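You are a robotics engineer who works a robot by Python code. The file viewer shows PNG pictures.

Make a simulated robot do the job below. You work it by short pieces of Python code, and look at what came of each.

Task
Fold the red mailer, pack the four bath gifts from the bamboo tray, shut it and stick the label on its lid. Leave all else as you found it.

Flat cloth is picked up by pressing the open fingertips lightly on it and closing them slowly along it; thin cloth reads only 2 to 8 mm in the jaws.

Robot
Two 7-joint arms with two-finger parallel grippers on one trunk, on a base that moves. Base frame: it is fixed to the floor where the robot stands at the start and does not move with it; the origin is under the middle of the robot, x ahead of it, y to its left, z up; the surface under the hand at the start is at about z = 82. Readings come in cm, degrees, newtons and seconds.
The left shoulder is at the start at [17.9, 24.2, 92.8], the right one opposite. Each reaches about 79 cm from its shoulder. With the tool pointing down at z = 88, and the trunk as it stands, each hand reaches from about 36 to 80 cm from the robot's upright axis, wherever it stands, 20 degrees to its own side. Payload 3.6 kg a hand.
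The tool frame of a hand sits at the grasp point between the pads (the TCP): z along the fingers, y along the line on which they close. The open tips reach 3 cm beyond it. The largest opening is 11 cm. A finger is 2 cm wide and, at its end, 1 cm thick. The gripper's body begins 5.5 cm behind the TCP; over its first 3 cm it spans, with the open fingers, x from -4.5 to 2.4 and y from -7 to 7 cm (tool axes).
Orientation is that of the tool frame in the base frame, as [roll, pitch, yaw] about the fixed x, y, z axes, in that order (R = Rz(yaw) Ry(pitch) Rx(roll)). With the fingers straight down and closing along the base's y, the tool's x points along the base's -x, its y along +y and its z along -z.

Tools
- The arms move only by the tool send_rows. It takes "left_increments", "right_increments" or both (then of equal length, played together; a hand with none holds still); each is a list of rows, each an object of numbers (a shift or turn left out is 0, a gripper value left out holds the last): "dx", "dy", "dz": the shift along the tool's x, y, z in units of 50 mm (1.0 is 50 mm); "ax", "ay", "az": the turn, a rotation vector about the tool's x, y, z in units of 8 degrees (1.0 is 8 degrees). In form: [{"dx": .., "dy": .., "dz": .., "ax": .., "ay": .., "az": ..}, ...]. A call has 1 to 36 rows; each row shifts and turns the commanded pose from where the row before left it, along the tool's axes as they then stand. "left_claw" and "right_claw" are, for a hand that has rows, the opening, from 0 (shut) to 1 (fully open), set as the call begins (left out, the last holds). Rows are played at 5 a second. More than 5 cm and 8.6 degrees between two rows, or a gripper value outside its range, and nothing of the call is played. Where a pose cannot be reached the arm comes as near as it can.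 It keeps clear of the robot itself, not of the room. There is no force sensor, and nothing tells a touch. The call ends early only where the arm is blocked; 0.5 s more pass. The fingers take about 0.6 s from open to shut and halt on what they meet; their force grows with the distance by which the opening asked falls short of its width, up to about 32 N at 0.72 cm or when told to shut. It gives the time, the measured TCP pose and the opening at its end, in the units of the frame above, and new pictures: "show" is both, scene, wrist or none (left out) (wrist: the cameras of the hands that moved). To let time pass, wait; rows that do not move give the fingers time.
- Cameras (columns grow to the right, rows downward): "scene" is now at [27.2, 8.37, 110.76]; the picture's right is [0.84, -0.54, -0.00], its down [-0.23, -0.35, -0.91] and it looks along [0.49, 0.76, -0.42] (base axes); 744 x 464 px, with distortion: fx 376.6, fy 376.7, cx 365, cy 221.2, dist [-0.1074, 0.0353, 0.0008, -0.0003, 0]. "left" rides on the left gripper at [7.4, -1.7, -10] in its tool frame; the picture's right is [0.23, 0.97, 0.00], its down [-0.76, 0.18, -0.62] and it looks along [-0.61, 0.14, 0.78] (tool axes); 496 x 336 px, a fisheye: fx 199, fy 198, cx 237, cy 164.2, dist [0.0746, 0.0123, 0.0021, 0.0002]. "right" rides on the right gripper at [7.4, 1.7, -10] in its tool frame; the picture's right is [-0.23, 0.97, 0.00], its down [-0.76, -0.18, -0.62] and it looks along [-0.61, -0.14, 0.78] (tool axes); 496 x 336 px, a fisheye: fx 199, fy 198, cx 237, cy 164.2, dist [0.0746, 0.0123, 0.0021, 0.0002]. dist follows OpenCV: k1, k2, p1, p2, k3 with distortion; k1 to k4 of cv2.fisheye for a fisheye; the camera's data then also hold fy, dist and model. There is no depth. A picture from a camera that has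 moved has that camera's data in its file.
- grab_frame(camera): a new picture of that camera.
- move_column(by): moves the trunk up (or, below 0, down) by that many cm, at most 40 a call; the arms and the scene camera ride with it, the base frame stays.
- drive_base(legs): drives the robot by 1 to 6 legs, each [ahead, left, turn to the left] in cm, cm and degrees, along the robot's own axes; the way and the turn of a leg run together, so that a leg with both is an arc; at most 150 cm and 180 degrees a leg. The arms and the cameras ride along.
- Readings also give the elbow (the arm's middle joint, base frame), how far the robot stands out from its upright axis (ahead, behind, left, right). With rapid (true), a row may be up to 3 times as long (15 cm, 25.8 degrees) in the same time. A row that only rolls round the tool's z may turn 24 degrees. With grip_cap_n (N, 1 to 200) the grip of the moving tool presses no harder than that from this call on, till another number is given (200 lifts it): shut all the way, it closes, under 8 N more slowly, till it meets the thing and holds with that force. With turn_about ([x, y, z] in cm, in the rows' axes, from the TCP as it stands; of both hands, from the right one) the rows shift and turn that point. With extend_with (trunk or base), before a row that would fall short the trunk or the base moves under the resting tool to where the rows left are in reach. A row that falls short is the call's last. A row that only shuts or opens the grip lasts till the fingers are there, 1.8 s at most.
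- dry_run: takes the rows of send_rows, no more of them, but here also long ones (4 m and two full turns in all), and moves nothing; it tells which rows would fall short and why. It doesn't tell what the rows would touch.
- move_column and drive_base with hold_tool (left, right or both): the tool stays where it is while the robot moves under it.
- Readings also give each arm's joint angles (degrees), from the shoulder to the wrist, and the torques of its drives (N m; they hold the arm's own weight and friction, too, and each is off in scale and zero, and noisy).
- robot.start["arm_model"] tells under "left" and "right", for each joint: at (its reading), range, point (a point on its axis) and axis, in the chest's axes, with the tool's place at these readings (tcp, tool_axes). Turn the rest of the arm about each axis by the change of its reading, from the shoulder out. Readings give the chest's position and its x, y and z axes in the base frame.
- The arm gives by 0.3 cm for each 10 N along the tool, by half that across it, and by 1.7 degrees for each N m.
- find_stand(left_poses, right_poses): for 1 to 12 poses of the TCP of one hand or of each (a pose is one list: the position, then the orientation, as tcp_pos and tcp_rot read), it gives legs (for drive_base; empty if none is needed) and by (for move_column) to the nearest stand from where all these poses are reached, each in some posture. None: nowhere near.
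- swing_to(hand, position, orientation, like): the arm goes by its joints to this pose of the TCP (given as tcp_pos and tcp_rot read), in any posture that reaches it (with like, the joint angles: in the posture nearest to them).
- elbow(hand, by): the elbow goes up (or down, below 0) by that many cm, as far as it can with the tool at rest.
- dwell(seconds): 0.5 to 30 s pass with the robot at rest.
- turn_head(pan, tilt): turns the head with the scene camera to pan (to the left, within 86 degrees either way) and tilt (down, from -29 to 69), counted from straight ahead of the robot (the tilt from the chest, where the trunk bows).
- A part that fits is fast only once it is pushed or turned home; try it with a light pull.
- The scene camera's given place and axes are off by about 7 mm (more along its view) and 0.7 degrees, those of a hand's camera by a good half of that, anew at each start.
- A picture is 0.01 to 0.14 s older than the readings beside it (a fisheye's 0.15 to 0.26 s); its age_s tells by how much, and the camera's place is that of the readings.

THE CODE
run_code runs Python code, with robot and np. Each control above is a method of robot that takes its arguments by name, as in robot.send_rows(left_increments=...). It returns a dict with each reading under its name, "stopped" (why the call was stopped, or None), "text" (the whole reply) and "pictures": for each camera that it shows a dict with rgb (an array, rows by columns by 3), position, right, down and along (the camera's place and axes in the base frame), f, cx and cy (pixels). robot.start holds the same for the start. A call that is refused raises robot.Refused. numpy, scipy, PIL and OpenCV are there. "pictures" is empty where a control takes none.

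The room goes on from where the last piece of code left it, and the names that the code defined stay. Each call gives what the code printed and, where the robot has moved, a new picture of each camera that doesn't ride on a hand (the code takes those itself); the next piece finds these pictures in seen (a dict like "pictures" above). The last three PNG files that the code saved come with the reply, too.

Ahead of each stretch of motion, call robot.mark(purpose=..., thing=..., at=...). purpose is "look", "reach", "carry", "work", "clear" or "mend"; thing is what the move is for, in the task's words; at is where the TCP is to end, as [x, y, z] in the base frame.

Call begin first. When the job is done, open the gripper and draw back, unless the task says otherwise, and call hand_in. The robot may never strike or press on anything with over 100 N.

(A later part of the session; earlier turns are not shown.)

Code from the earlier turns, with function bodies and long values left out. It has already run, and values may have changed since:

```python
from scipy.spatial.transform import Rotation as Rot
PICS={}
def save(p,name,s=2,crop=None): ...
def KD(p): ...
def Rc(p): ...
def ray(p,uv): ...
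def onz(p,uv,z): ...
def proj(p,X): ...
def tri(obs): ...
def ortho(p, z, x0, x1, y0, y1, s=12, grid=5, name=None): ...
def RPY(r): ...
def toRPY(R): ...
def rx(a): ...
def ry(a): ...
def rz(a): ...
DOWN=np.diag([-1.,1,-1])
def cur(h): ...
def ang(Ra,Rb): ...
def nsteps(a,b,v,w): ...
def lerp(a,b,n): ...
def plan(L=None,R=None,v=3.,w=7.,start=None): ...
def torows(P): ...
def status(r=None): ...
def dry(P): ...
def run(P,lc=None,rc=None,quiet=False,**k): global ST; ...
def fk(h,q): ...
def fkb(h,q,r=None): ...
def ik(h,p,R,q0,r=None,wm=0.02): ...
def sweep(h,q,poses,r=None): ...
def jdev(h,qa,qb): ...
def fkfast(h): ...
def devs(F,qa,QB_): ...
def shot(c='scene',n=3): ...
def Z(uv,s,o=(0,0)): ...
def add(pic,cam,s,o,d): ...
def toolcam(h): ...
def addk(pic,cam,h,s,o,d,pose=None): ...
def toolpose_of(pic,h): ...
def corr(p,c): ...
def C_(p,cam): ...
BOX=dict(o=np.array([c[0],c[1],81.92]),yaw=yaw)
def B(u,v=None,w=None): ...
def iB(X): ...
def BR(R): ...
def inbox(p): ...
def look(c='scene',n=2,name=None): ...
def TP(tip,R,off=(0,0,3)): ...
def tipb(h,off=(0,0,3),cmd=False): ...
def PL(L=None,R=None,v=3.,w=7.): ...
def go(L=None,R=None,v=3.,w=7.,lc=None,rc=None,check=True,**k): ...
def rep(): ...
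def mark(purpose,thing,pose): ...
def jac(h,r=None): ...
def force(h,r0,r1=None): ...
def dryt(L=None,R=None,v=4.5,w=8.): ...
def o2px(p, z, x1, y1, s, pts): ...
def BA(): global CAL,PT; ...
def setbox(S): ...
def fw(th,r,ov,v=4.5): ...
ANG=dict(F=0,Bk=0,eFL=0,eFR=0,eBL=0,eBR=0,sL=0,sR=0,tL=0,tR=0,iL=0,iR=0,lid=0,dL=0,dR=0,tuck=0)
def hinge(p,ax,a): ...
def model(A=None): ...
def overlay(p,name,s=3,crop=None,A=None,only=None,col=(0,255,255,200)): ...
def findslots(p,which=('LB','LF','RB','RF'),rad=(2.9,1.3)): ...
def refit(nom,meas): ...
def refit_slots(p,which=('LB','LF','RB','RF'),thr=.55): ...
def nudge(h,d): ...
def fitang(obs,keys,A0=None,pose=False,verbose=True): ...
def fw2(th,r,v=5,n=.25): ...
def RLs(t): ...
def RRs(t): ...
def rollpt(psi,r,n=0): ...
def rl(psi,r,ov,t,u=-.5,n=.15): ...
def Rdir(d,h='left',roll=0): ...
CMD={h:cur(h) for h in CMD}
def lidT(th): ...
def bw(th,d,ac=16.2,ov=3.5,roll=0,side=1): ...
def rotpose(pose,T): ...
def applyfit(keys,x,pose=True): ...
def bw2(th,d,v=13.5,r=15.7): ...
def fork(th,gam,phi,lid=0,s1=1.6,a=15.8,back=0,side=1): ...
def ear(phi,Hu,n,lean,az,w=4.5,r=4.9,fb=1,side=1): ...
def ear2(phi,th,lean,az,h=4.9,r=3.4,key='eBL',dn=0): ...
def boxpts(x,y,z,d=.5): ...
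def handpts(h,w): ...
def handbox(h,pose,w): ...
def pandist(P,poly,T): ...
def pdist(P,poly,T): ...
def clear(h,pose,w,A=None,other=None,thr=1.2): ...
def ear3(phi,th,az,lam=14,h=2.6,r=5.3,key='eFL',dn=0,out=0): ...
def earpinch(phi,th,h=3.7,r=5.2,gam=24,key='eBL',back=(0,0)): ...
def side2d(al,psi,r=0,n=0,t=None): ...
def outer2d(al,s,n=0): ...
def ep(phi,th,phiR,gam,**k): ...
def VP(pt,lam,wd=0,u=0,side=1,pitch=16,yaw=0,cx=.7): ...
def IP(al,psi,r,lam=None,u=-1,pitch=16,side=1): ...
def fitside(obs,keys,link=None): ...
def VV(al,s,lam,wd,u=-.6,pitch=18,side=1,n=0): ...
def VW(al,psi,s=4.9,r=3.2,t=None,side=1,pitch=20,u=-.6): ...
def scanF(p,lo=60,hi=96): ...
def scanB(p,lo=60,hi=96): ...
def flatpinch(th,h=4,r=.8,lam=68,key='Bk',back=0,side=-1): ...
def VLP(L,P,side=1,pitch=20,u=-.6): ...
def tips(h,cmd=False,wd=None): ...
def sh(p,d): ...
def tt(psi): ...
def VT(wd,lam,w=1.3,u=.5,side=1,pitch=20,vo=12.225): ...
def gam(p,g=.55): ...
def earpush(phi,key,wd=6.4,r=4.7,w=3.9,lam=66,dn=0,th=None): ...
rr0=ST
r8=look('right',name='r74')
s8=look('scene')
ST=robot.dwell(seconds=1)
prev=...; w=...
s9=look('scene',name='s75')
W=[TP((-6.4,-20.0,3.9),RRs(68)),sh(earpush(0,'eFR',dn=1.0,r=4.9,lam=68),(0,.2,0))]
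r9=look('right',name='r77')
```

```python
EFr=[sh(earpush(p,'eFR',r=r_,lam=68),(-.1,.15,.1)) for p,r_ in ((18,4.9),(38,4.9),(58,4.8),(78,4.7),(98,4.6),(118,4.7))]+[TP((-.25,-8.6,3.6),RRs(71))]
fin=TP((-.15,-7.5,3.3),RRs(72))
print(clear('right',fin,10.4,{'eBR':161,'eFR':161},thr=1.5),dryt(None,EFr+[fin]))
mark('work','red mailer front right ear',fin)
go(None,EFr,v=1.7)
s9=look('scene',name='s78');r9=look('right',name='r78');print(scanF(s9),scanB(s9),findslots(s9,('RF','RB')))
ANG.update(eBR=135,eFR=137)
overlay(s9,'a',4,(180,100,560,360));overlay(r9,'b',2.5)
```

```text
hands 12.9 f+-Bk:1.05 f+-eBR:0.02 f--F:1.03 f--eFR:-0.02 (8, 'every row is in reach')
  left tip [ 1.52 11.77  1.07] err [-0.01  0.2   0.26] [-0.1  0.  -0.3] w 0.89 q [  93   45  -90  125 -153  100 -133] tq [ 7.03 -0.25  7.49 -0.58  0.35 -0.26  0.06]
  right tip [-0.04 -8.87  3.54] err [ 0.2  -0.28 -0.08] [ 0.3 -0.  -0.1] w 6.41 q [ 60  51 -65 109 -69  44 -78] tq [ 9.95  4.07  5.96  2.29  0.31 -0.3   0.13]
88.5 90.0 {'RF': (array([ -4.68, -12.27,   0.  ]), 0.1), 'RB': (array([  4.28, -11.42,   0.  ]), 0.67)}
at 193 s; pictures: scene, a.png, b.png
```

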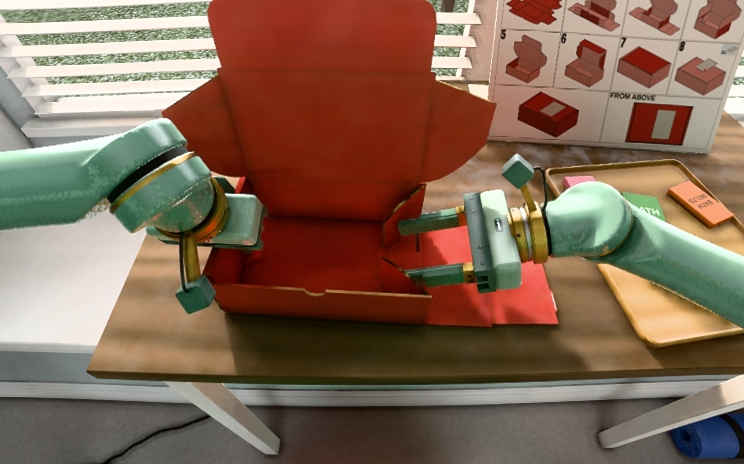

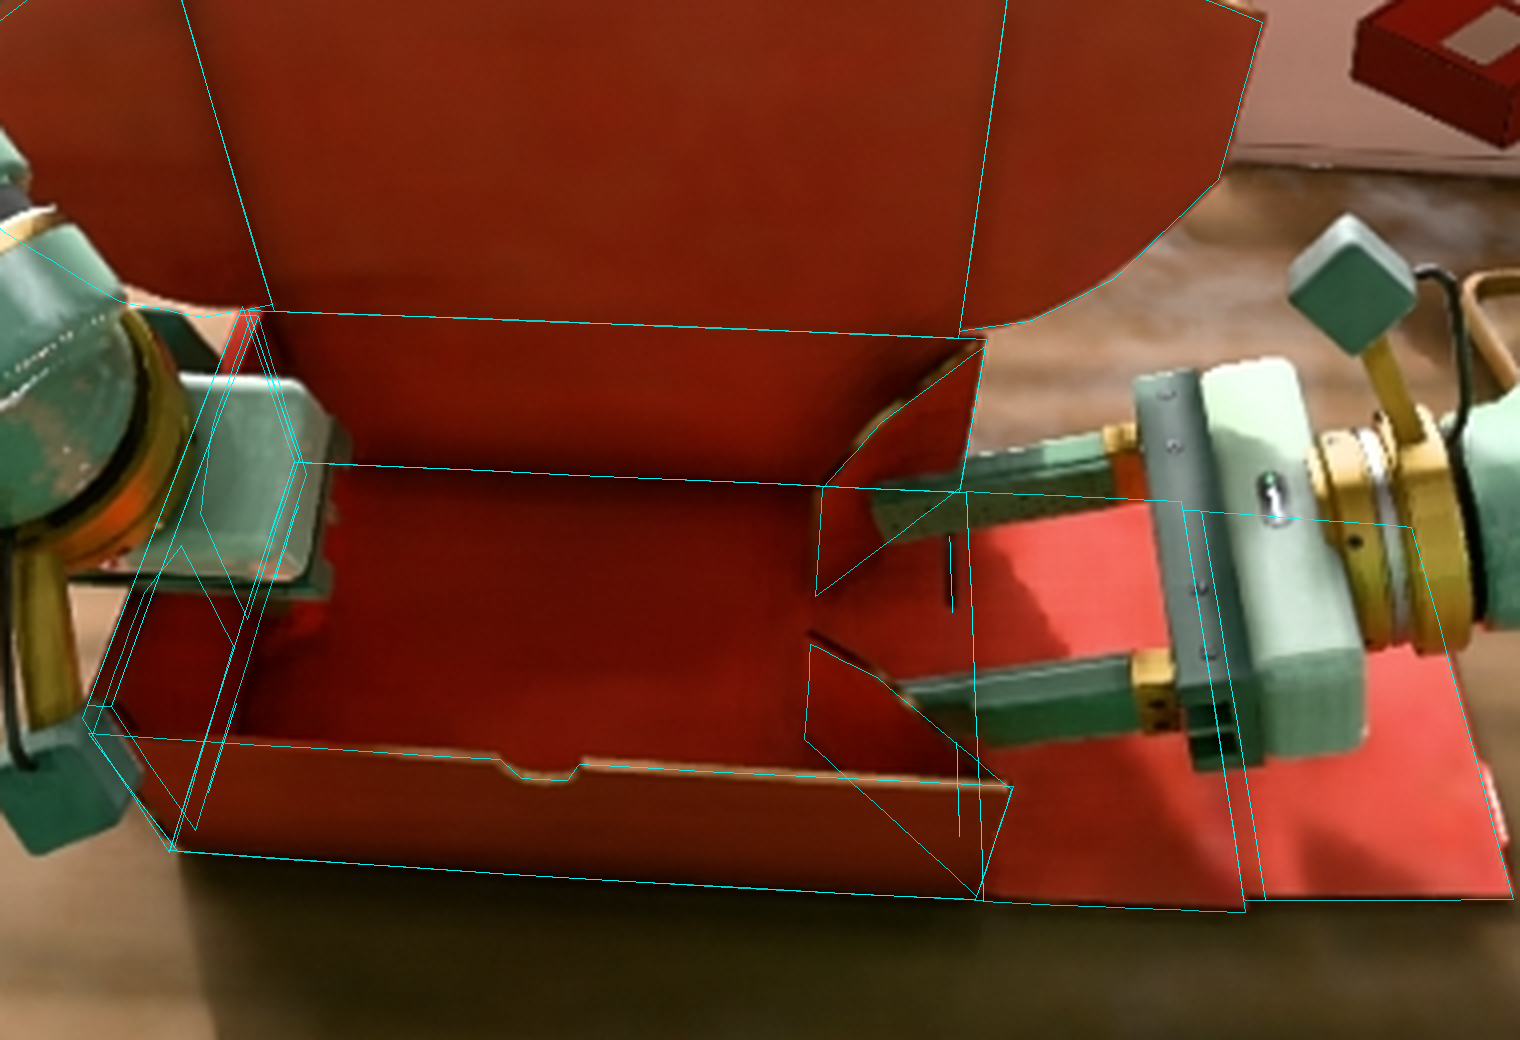

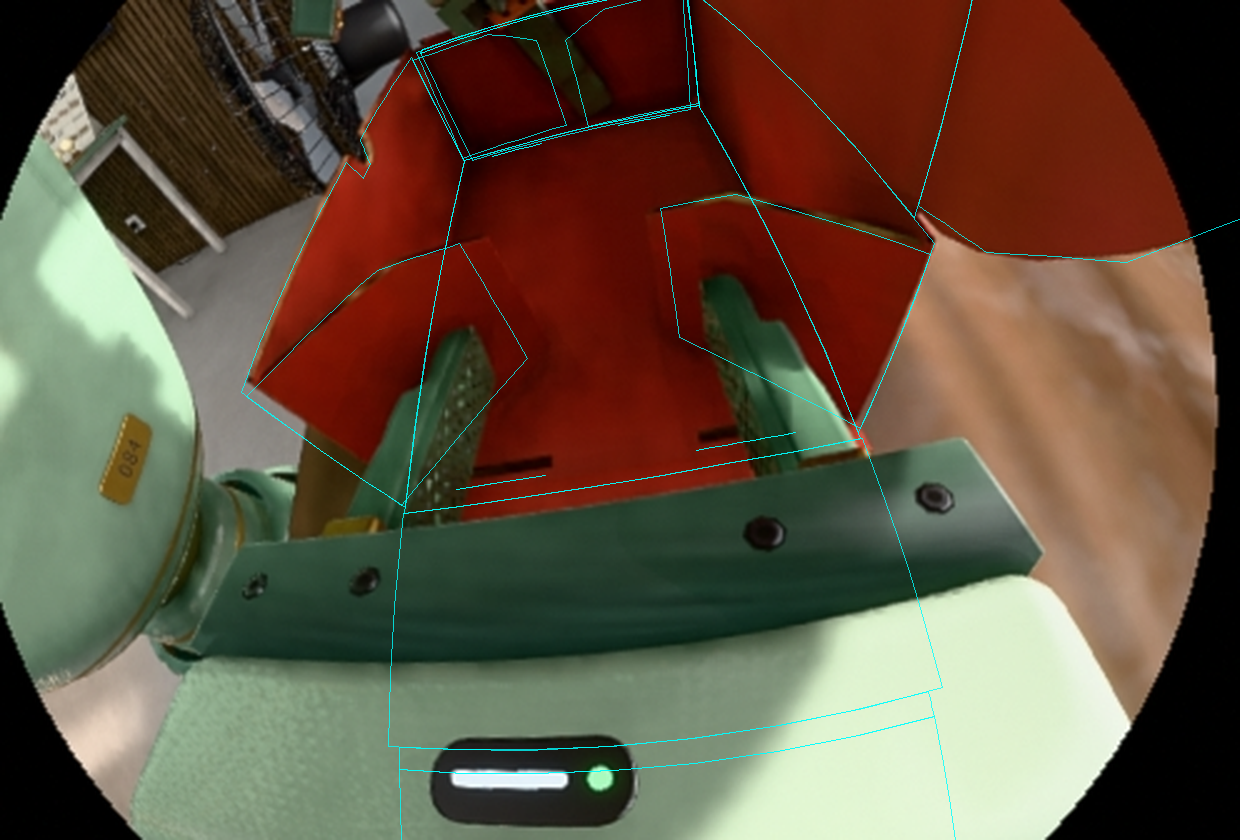

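```python
fin=TP((-.15,-7.35,3.3),RRs(72));mark('work','red mailer right ears',fin)
go(None,[fin],v=.7,rc=10.7/11)
ST=robot.dwell(seconds=3)
s9=look('scene',name='s79');r9=look('right',name='r79');print(scanF(s9),scanB(s9),findslots(s9,('RF','RB')))
ANG.update(eBR=162,eFR=162)
overlay(s9,'a',4,(180,100,560,360));overlay(r9,'b',2.5)
```

```text
left tip [ 1.52 11.77  1.07] err [-0.01  0.2   0.26] [-0.1  0.  -0.5] w 0.89 q [  93   45  -90  125 -153  100 -133] tq [ 7.68 -0.46  7.27 -0.24  0.31 -0.15  0.09]
  right tip [ 0.09 -7.56  3.17] err [ 0.24 -0.21 -0.13] [-0.1  0.1 -0. ] w 10.65 q [ 59  49 -65 108 -70  43 -78] tq [10.93  3.64  5.78  2.83  0.31 -0.29  0.16]
88.0 90.0 {'RF': (array([ -3.68, -11.22,   0.  ]), 0.06), 'RB': (array([  4.28, -11.42,   0.  ]), 0.82)}
at 196 s; pictures: scene, a.png, b.png
```

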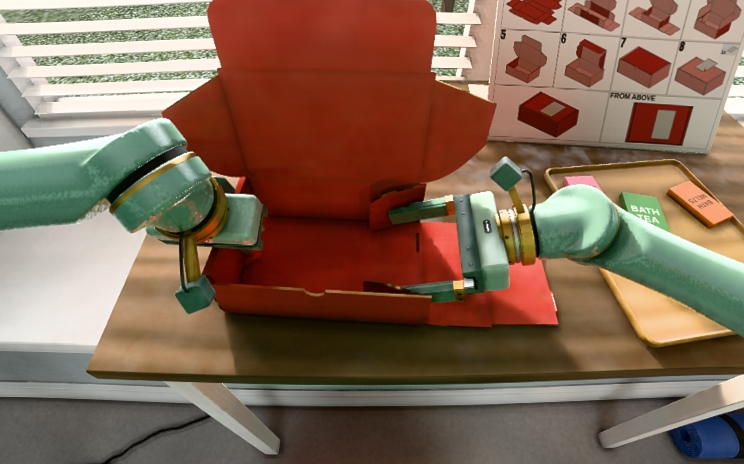

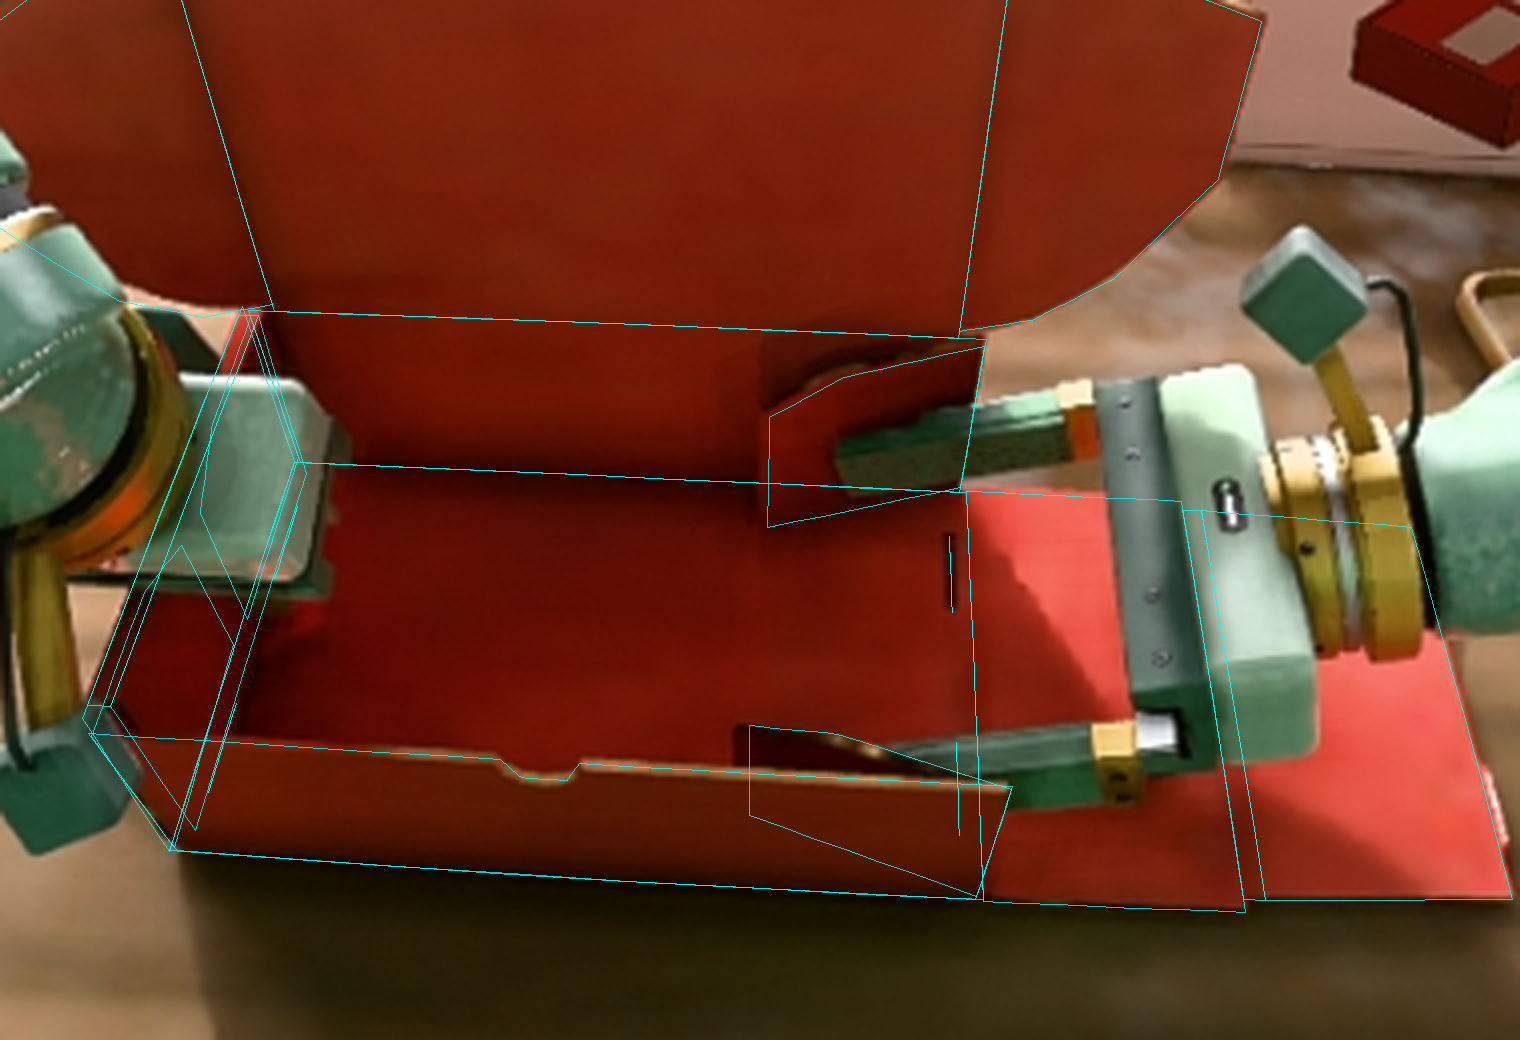

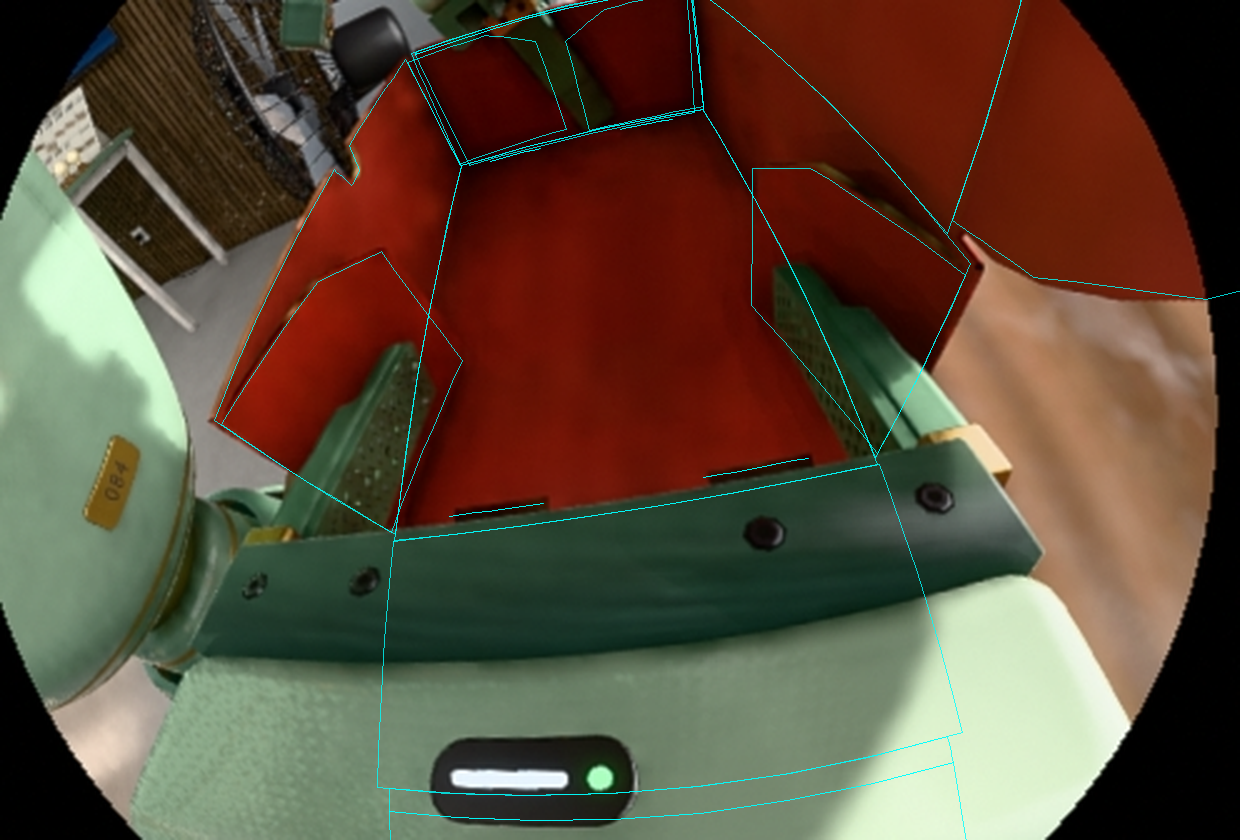

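```python
BOX['o']=B(.08,0,0);BOX['yaw']+=.3
im=ortho(inbox(PICS['s57']),1.5,-18,28,-62,-20,20,5,'a')
im=ortho(inbox(PICS['s55']),1.5,-18,28,-62,-20,20,5,'b')
```

```text
at 196 s; pictures: a.png, b.png
```

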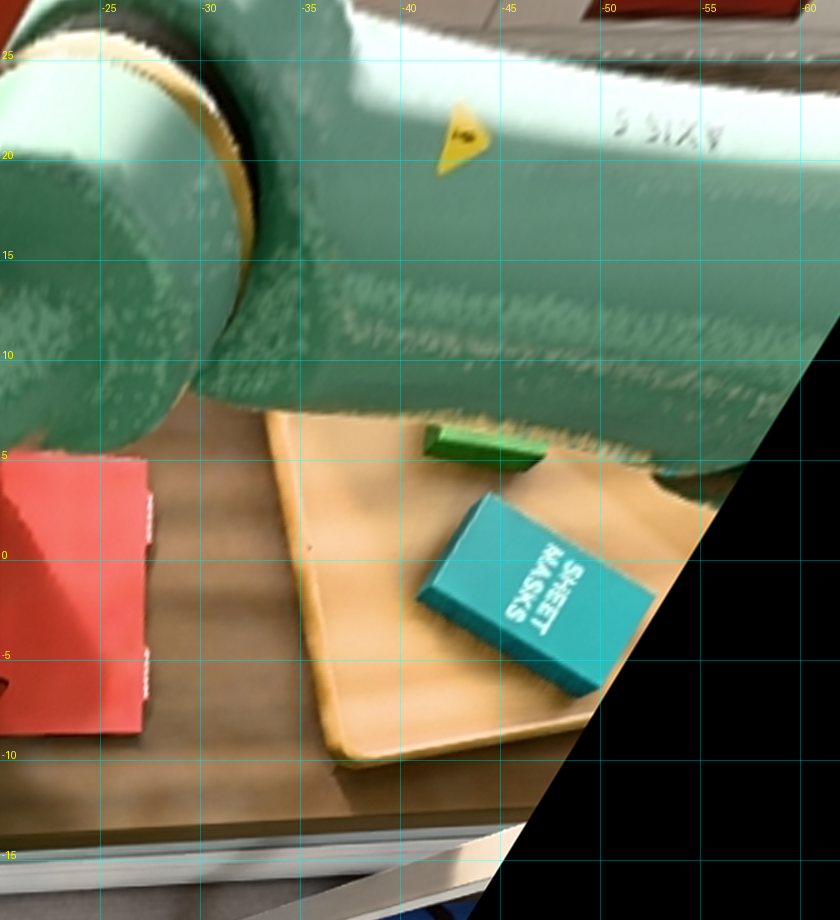

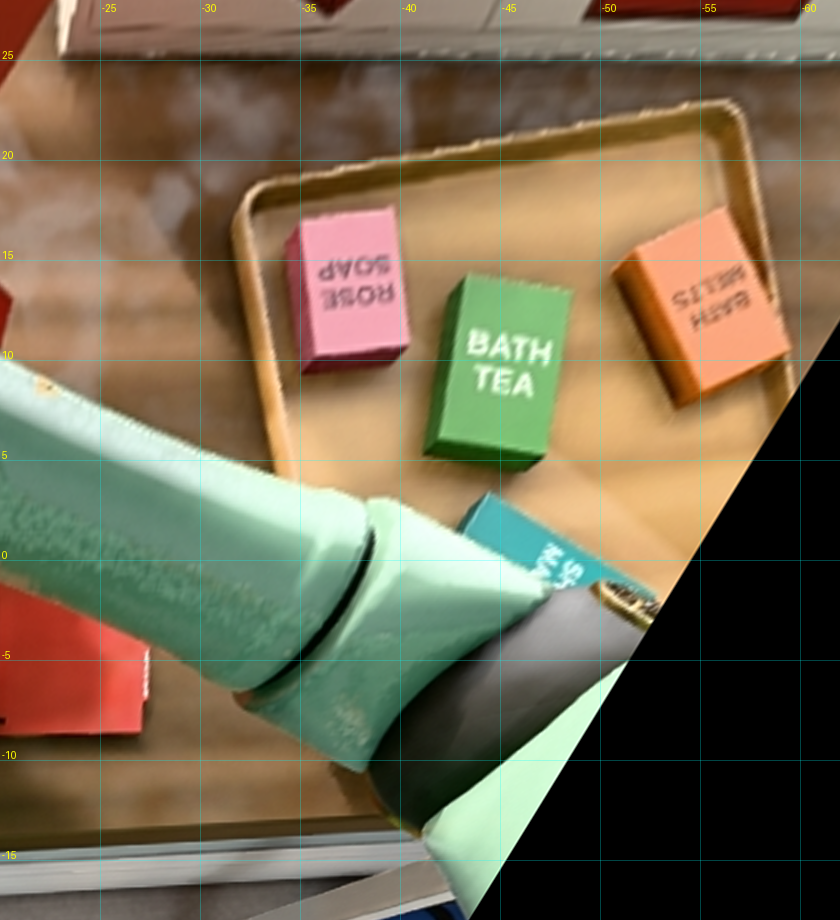

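```python
W=[TP((-.15,-10.5,3.6),RRs(70)),TP((-.2,-15,4.0),RRs(67))]
W2=[TP((-.5,-23,4.2),RRs(62)),TP((-.7,-30.2,3.5),RRs(59))]
mark('reach','red mailer right side flap',W2[-1]);print(dryt(None,W+W2))
go(None,W,v=2.4,rc=5/11);go(None,W2,v=[3,2.5],rc=0)
s9=look('scene',name='s80');print(scanF(s9),scanB(s9),findslots(s9,('RF','RB')))
ANG.update(eBR=90,eFR=90,F=88)
overlay(s9,'a',4,(180,100,600,360))
```

```text
(6, 'every row is in reach')
  left tip [ 1.5  11.76  1.07] err [-0.01  0.2   0.26] [-0.1  0.  -0.4] w 0.89 q [  93   45  -90  125 -152  100 -133] tq [ 7.58 -0.14  7.15 -0.07  0.28 -0.06  0.11]
  right tip [ -0.04 -15.13   3.91] err [ 0.14 -0.14 -0.1 ] [ 0.2 -0.2 -0.3] w 4.99 q [ 59  59 -62 110 -67  52 -84] tq [ 9.9   5.92  6.43  1.49  0.55 -0.04  0.09]
  left tip [ 1.5  11.76  1.07] err [-0.01  0.2   0.26] [-0.1  0.  -0.4] w 0.89 q [  93   45  -90  125 -152  100 -133] tq [ 7.51 -0.46  7.09 -0.11  0.2  -0.06  0.12]
  right tip [ -0.53 -30.38   3.39] err [ 0.16 -0.19 -0.13] [ 0.4 -0.1 -0.3] w 0.01 q [  56   76  -58  102  -62   71 -106] tq [8.71 8.92 6.46 0.31 0.51 0.25 0.13]
87.0 90.0 {'RF': (array([ -3.93, -11.32,   0.  ]), 0.38), 'RB': (array([  4.28, -11.37,   0.  ]), 0.56)}
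at 199 s; pictures: scene, a.png
```

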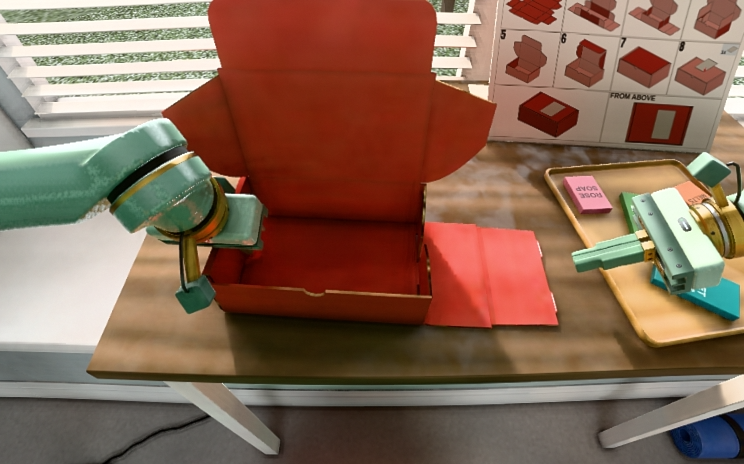

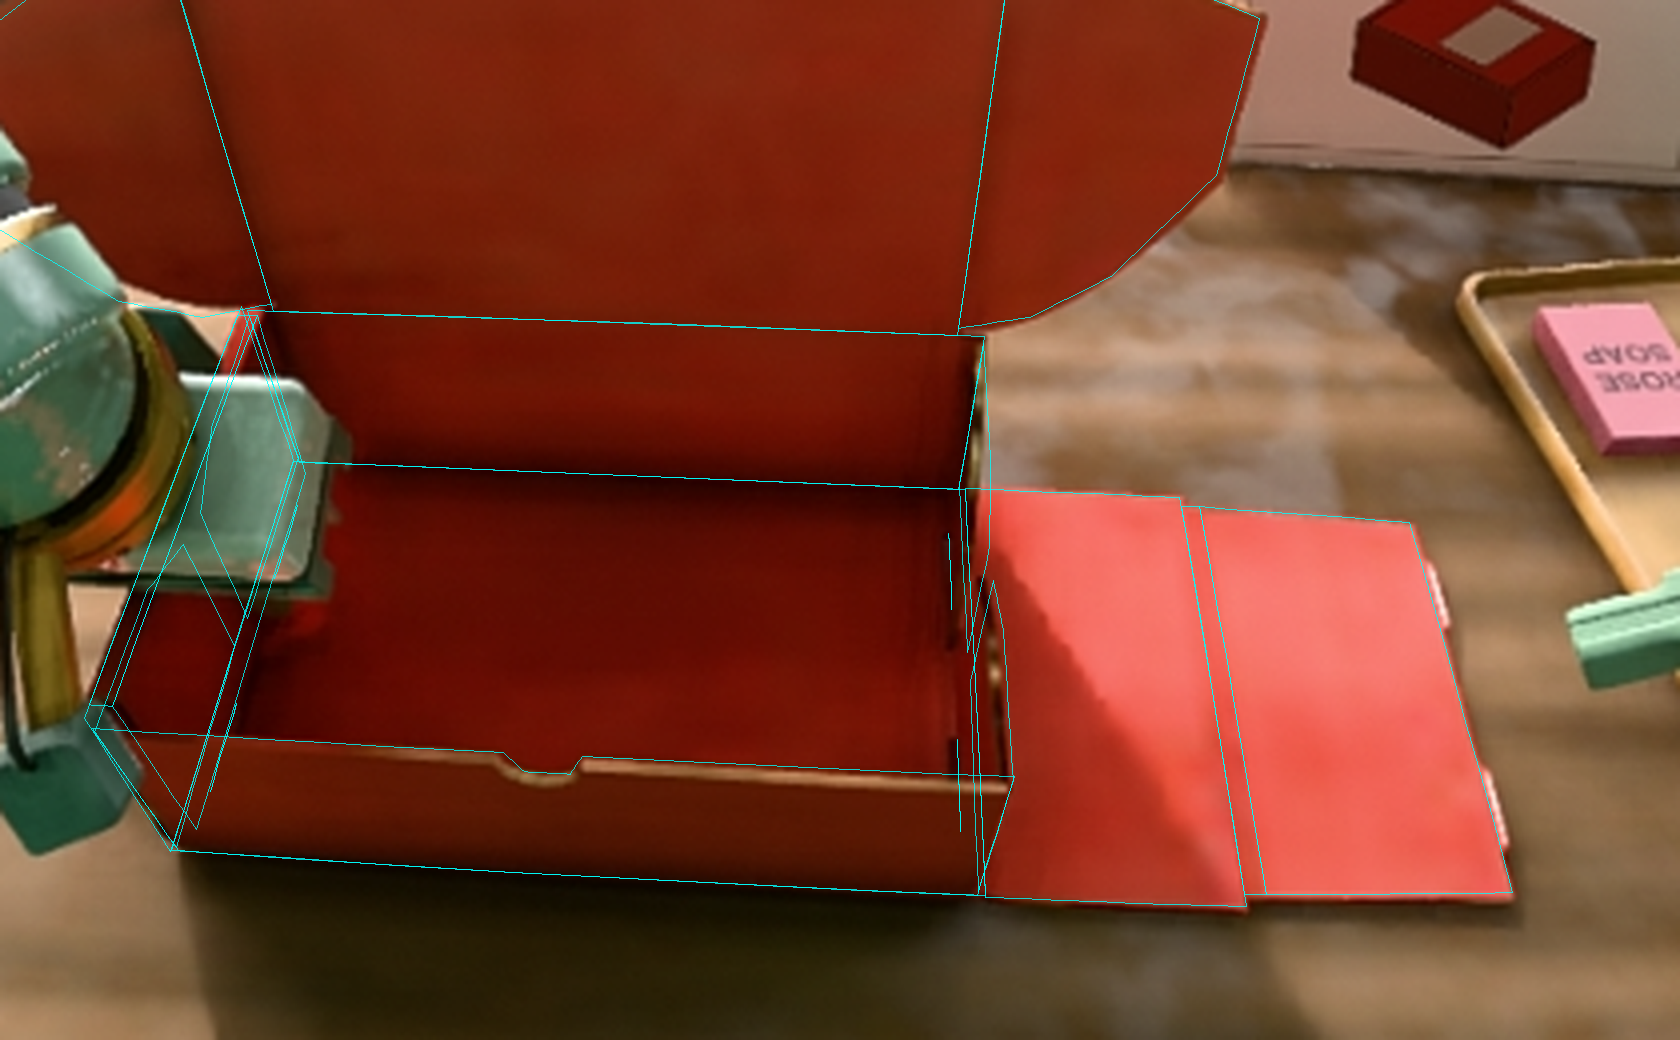

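```python
BOX['o']=B(0,.1,0);ANG.update(eBR=92,eFR=92,F=87)
hold0=CMD['left']
tilt=lambda a:rotpose(hold0,hinge((0,12.3,-.25),(1,0,0),-a))
def Rroll(lam,f,pitch=20):
    a=RRs(lam);b=rx(lam)@ry(-pitch)@DOWN;return a@Rot.from_rotvec(Rot.from_matrix(a.T@b).as_rotvec()*f).as_matrix()
def underflap(al,R,S=12.5,u=-.2):
    a=np.radians(al);e=np.array([0,-np.cos(a),np.sin(a)]);m=np.array([0,np.sin(a),np.cos(a)])
    H=handpts('right',0);P=(np.r_[H['f+'],H['f-']]-[0,0,3])@R.T;ok=S+P@e<15.85;n=(P@m)[ok].max()+.125
    return TP(np.array([u,-12.1,-.125])+S*e-n*m,R)
UF=[(28,underflap(28,Rroll(60,0))),(38,underflap(38,Rroll(61,.3))),(48,underflap(48,Rroll(63,.65))),(58,underflap(58,Rroll(65,1)))]
q=np.array(ST['right_joint angles'])
for a,w in UF:
    q,e=ik('right',w[0],w[1],q);H=handbox('right',w,0)
    print(a,iB(w[0]+w[1]@[0,0,3]),clear('right',w,0,{'sR':a},thr=1),'low',min(P[:,2].min() for k,P in H.items() if k[0]!='f').round(1),q.round(),round(e,2))
ins=TP((-.4,-24.3,2.8),RRs(60))
print(dryt([tilt(10),None,tilt(0)],[None,ins]+[w for a,w in UF]))
mark('work','red mailer',tilt(10))
go([tilt(10)],None,w=5)
s9=look('scene',name='s81');save(s9,'a',3,(140,40,640,380))
```

```text
28 [ -0.2  -23.72   4.65] hands 28.4 f+-iR:0.11 f--iR:0.11 low 5.0 [ 54.  68. -52. 108. -71.  67. -90.] 0.0
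38 [ -0.2  -22.81   6.47] hands 27.2 f+-iR:0.10 f--iR:0.47 low 6.5 [  53.   70.  -48.  116.  -77.   60. -104.] 0.0
48 [ -0.2  -21.47   8.26] hands 25.7 f+-iR:0.08 f--iR:0.74 low 6.5 [  46.   72.  -41.  124.  -82.   49. -122.] 0.0
58 [ -0.2  -19.59   9.93] hands 23.9 f+-iR:0.07 f--iR:0.78 low 7.1 [  40.   72.  -37.  130.  -87.   36. -142.] 0.0
(18, 'every row is in reach')
  left tip [ 1.41 11.77  1.11] err [-0.09  0.1   0.17] [ 0.3  0.1 -0.5] w 0.89 q [  87   52  -83  126 -146   89 -132] tq [ 7.67  0.86  8.   -0.09  0.22 -0.02  0.11]
  right tip [ -0.53 -30.49   3.4 ] err [ 0.16 -0.2  -0.12] [ 0.4 -0.1 -0.2] w 0.01 q [  56   76  -58  102  -62   72 -106] tq [8.32 9.38 6.61 0.68 0.55 0.12 0.16]
at 200 s; pictures: scene, a.png
```

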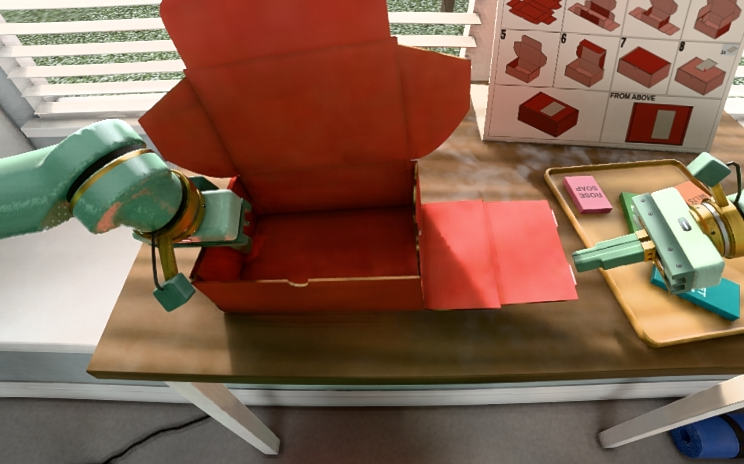

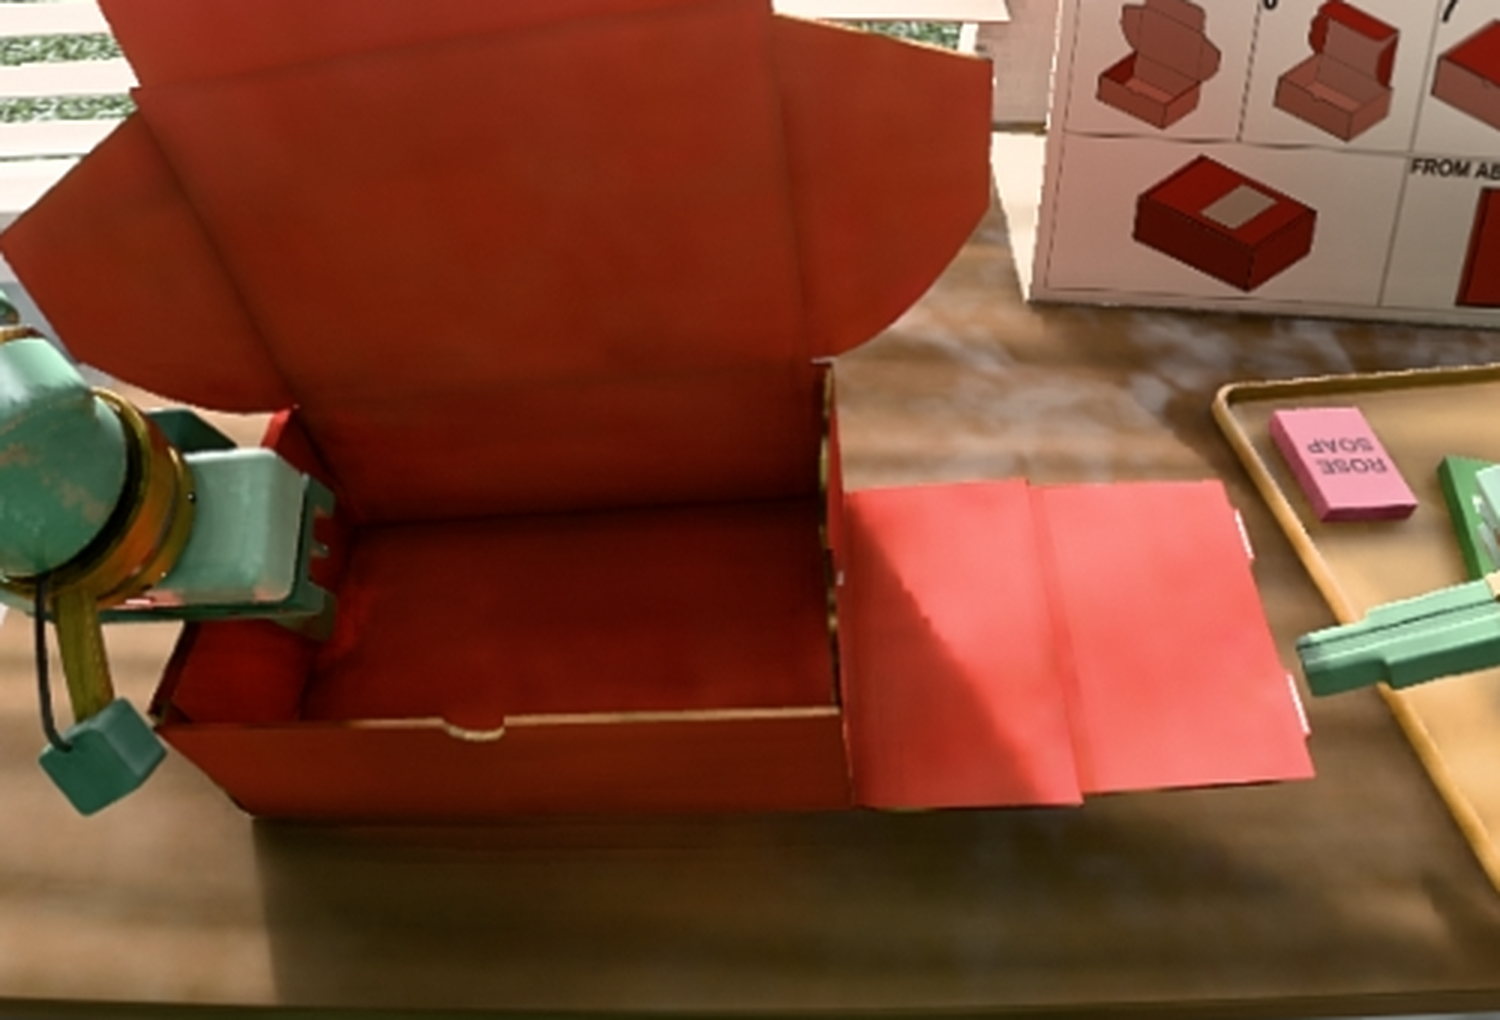

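```python
best=min(np.arange(5,14,.25),key=lambda a:np.linalg.norm(proj(s9,B((hinge((0,12.3,-.25),(1,0,0),-a)@[-7.05,-27.9,0,1])[:3]))[0]-Z((1313,776),3,(140,40))));print(best)
assert best>8.7
mark('reach','red mailer right side flap',ins);go(None,[TP((-.5,-27.5,2.7),RRs(60)),ins],v=2.4)
mark('work','red mailer right side wall',UF[0][1]);go([tilt(0)],[UF[0][1]],w=3)
s9=look('scene',name='s82');print(scanF(s9),scanB(s9),findslots(s9,('RF','RB')));ANG.update(sR=28)
overlay(s9,'a',3,(140,40,640,380))
```

```text
9.0
  err right [ 0.18 -0.33 -0.15] 0.2
  left tip [ 1.4  11.78  1.11] err [-0.1   0.12  0.17] [ 0.1  0.1 -0. ] w 0.89 q [  87   52  -83  126 -146   89 -132] tq [ 7.5   0.47  7.95 -0.13  0.21 -0.08  0.15]
  right tip [ -0.16 -24.61   2.64] err [ 0.23 -0.3  -0.15] [-0.2  0.  -0.1] w 0.01 q [ 59  70 -61 107 -65  63 -95] tq [ 8.46  8.08  6.81  1.2   0.61 -0.03  0.08]
  left tip [ 1.5  11.5   1.08] err [-0.    0.06  0.27] [-0.6  0.1 -0.2] w 0.89 q [  93   46  -90  126 -152  100 -132] tq [ 6.93  0.24  7.37 -0.03  0.29 -0.11  0.06]
  right tip [ -0.07 -24.01   4.48] err [ 0.12 -0.29 -0.16] [-0.2  0.  -0.2] w 0.01 q [ 61  70 -61 108 -66  63 -92] tq [9.71 6.52 7.13 1.42 0.65 0.06 0.15]
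88.0 87.5 {'RF': (array([ -3.73, -11.57,   0.  ]), 0.24), 'RB': (array([  4.43, -11.62,   0.  ]), 0.66)}
at 202 s; pictures: scene, a.png
```

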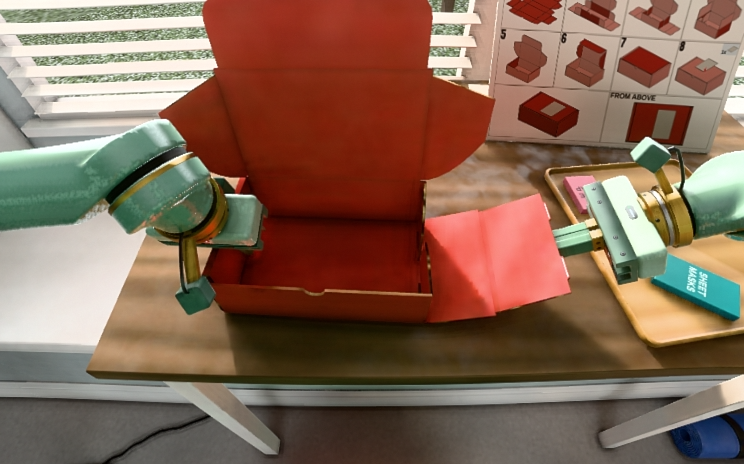

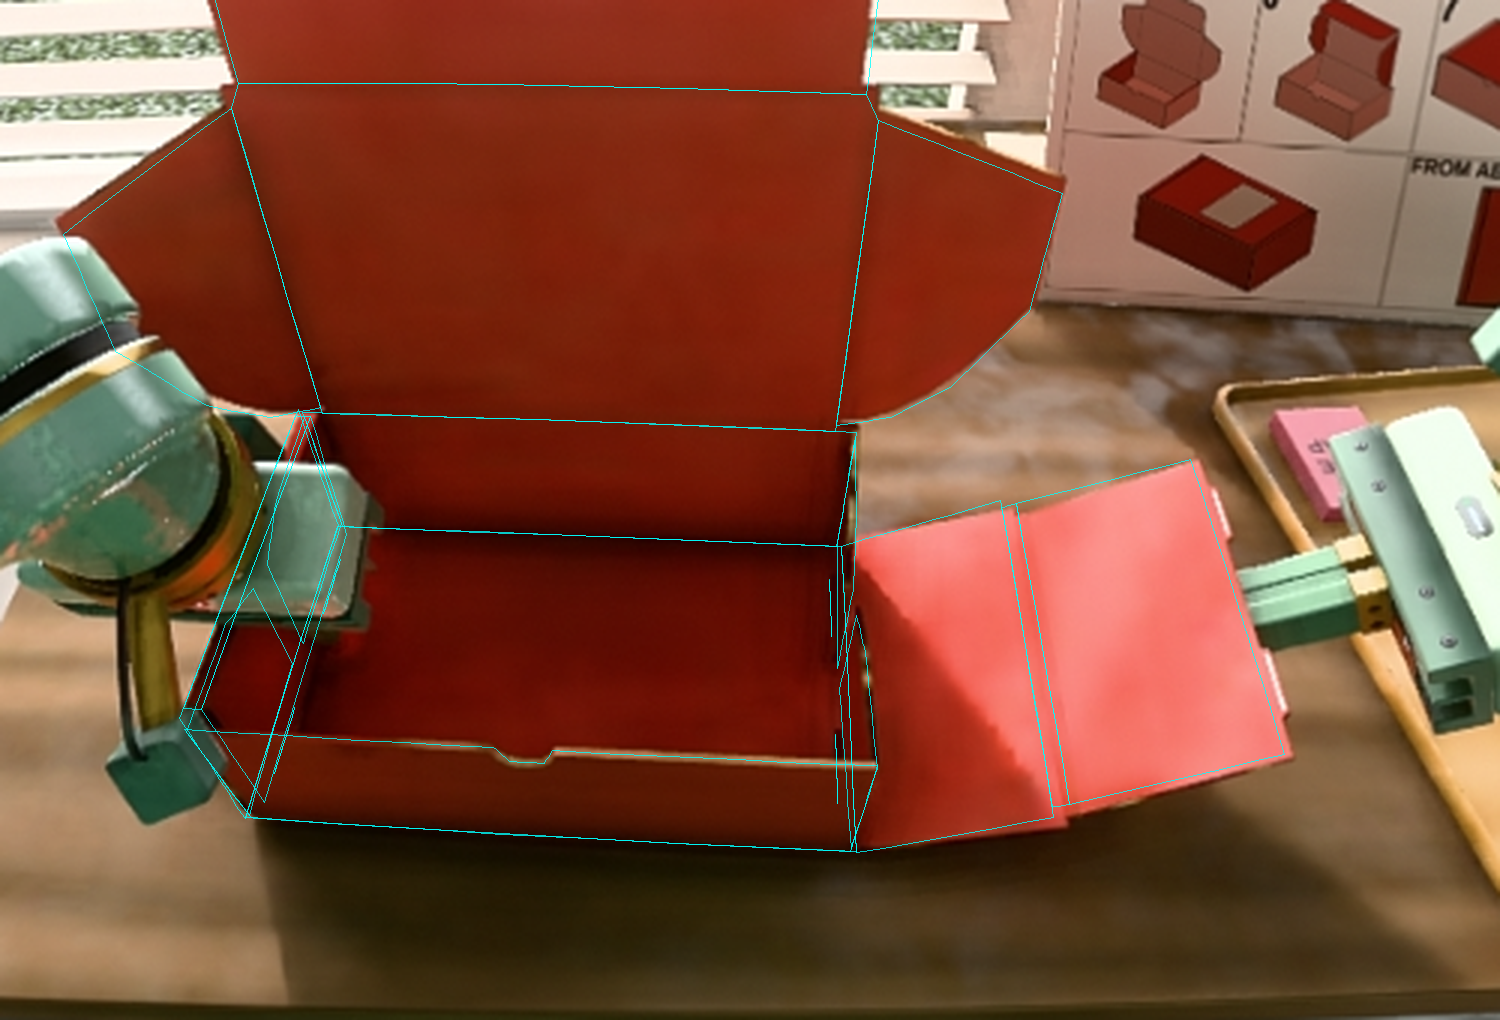

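```python
mark('work','red mailer right side wall',UF[-1][1]);go(None,[w for a,w in UF[1:]],v=1.6,w=8)
s9=look('scene',name='s83');r9=look('right',name='r83');print(scanF(s9),scanB(s9),findslots(s9,('RF','RB')));ANG.update(sR=54,tR=6,iR=5)
overlay(s9,'a',4,(280,80,640,380));overlay(r9,'b',2.5)
```

```text
err right [-0.04 -0.41 -0.13] 0.3
  left tip [ 1.32 11.5   1.14] err [-0.18  0.05  0.33] [-0.2  0.1 -0.6] w 0.89 q [  93   45  -90  126 -152  100 -133] tq [ 7.36  0.78  7.33 -0.4  -0.07 -0.11  0.31]
  right tip [ -0.17 -20.01   9.81] err [ 0.02 -0.42 -0.13] [ 0.2 -0.1 -0.1] w 0.01 q [  52   76  -51  129  -79   30 -145] tq [ 6.93  7.8   6.38  1.48  0.33 -0.58  0.13]
85.5 90.0 {'RF': (array([ -3.08, -11.52,   0.  ]), 0.27), 'RB': (array([  4.08, -11.67,   0.  ]), 0.67)}
at 205 s; pictures: scene, a.png, b.png
```

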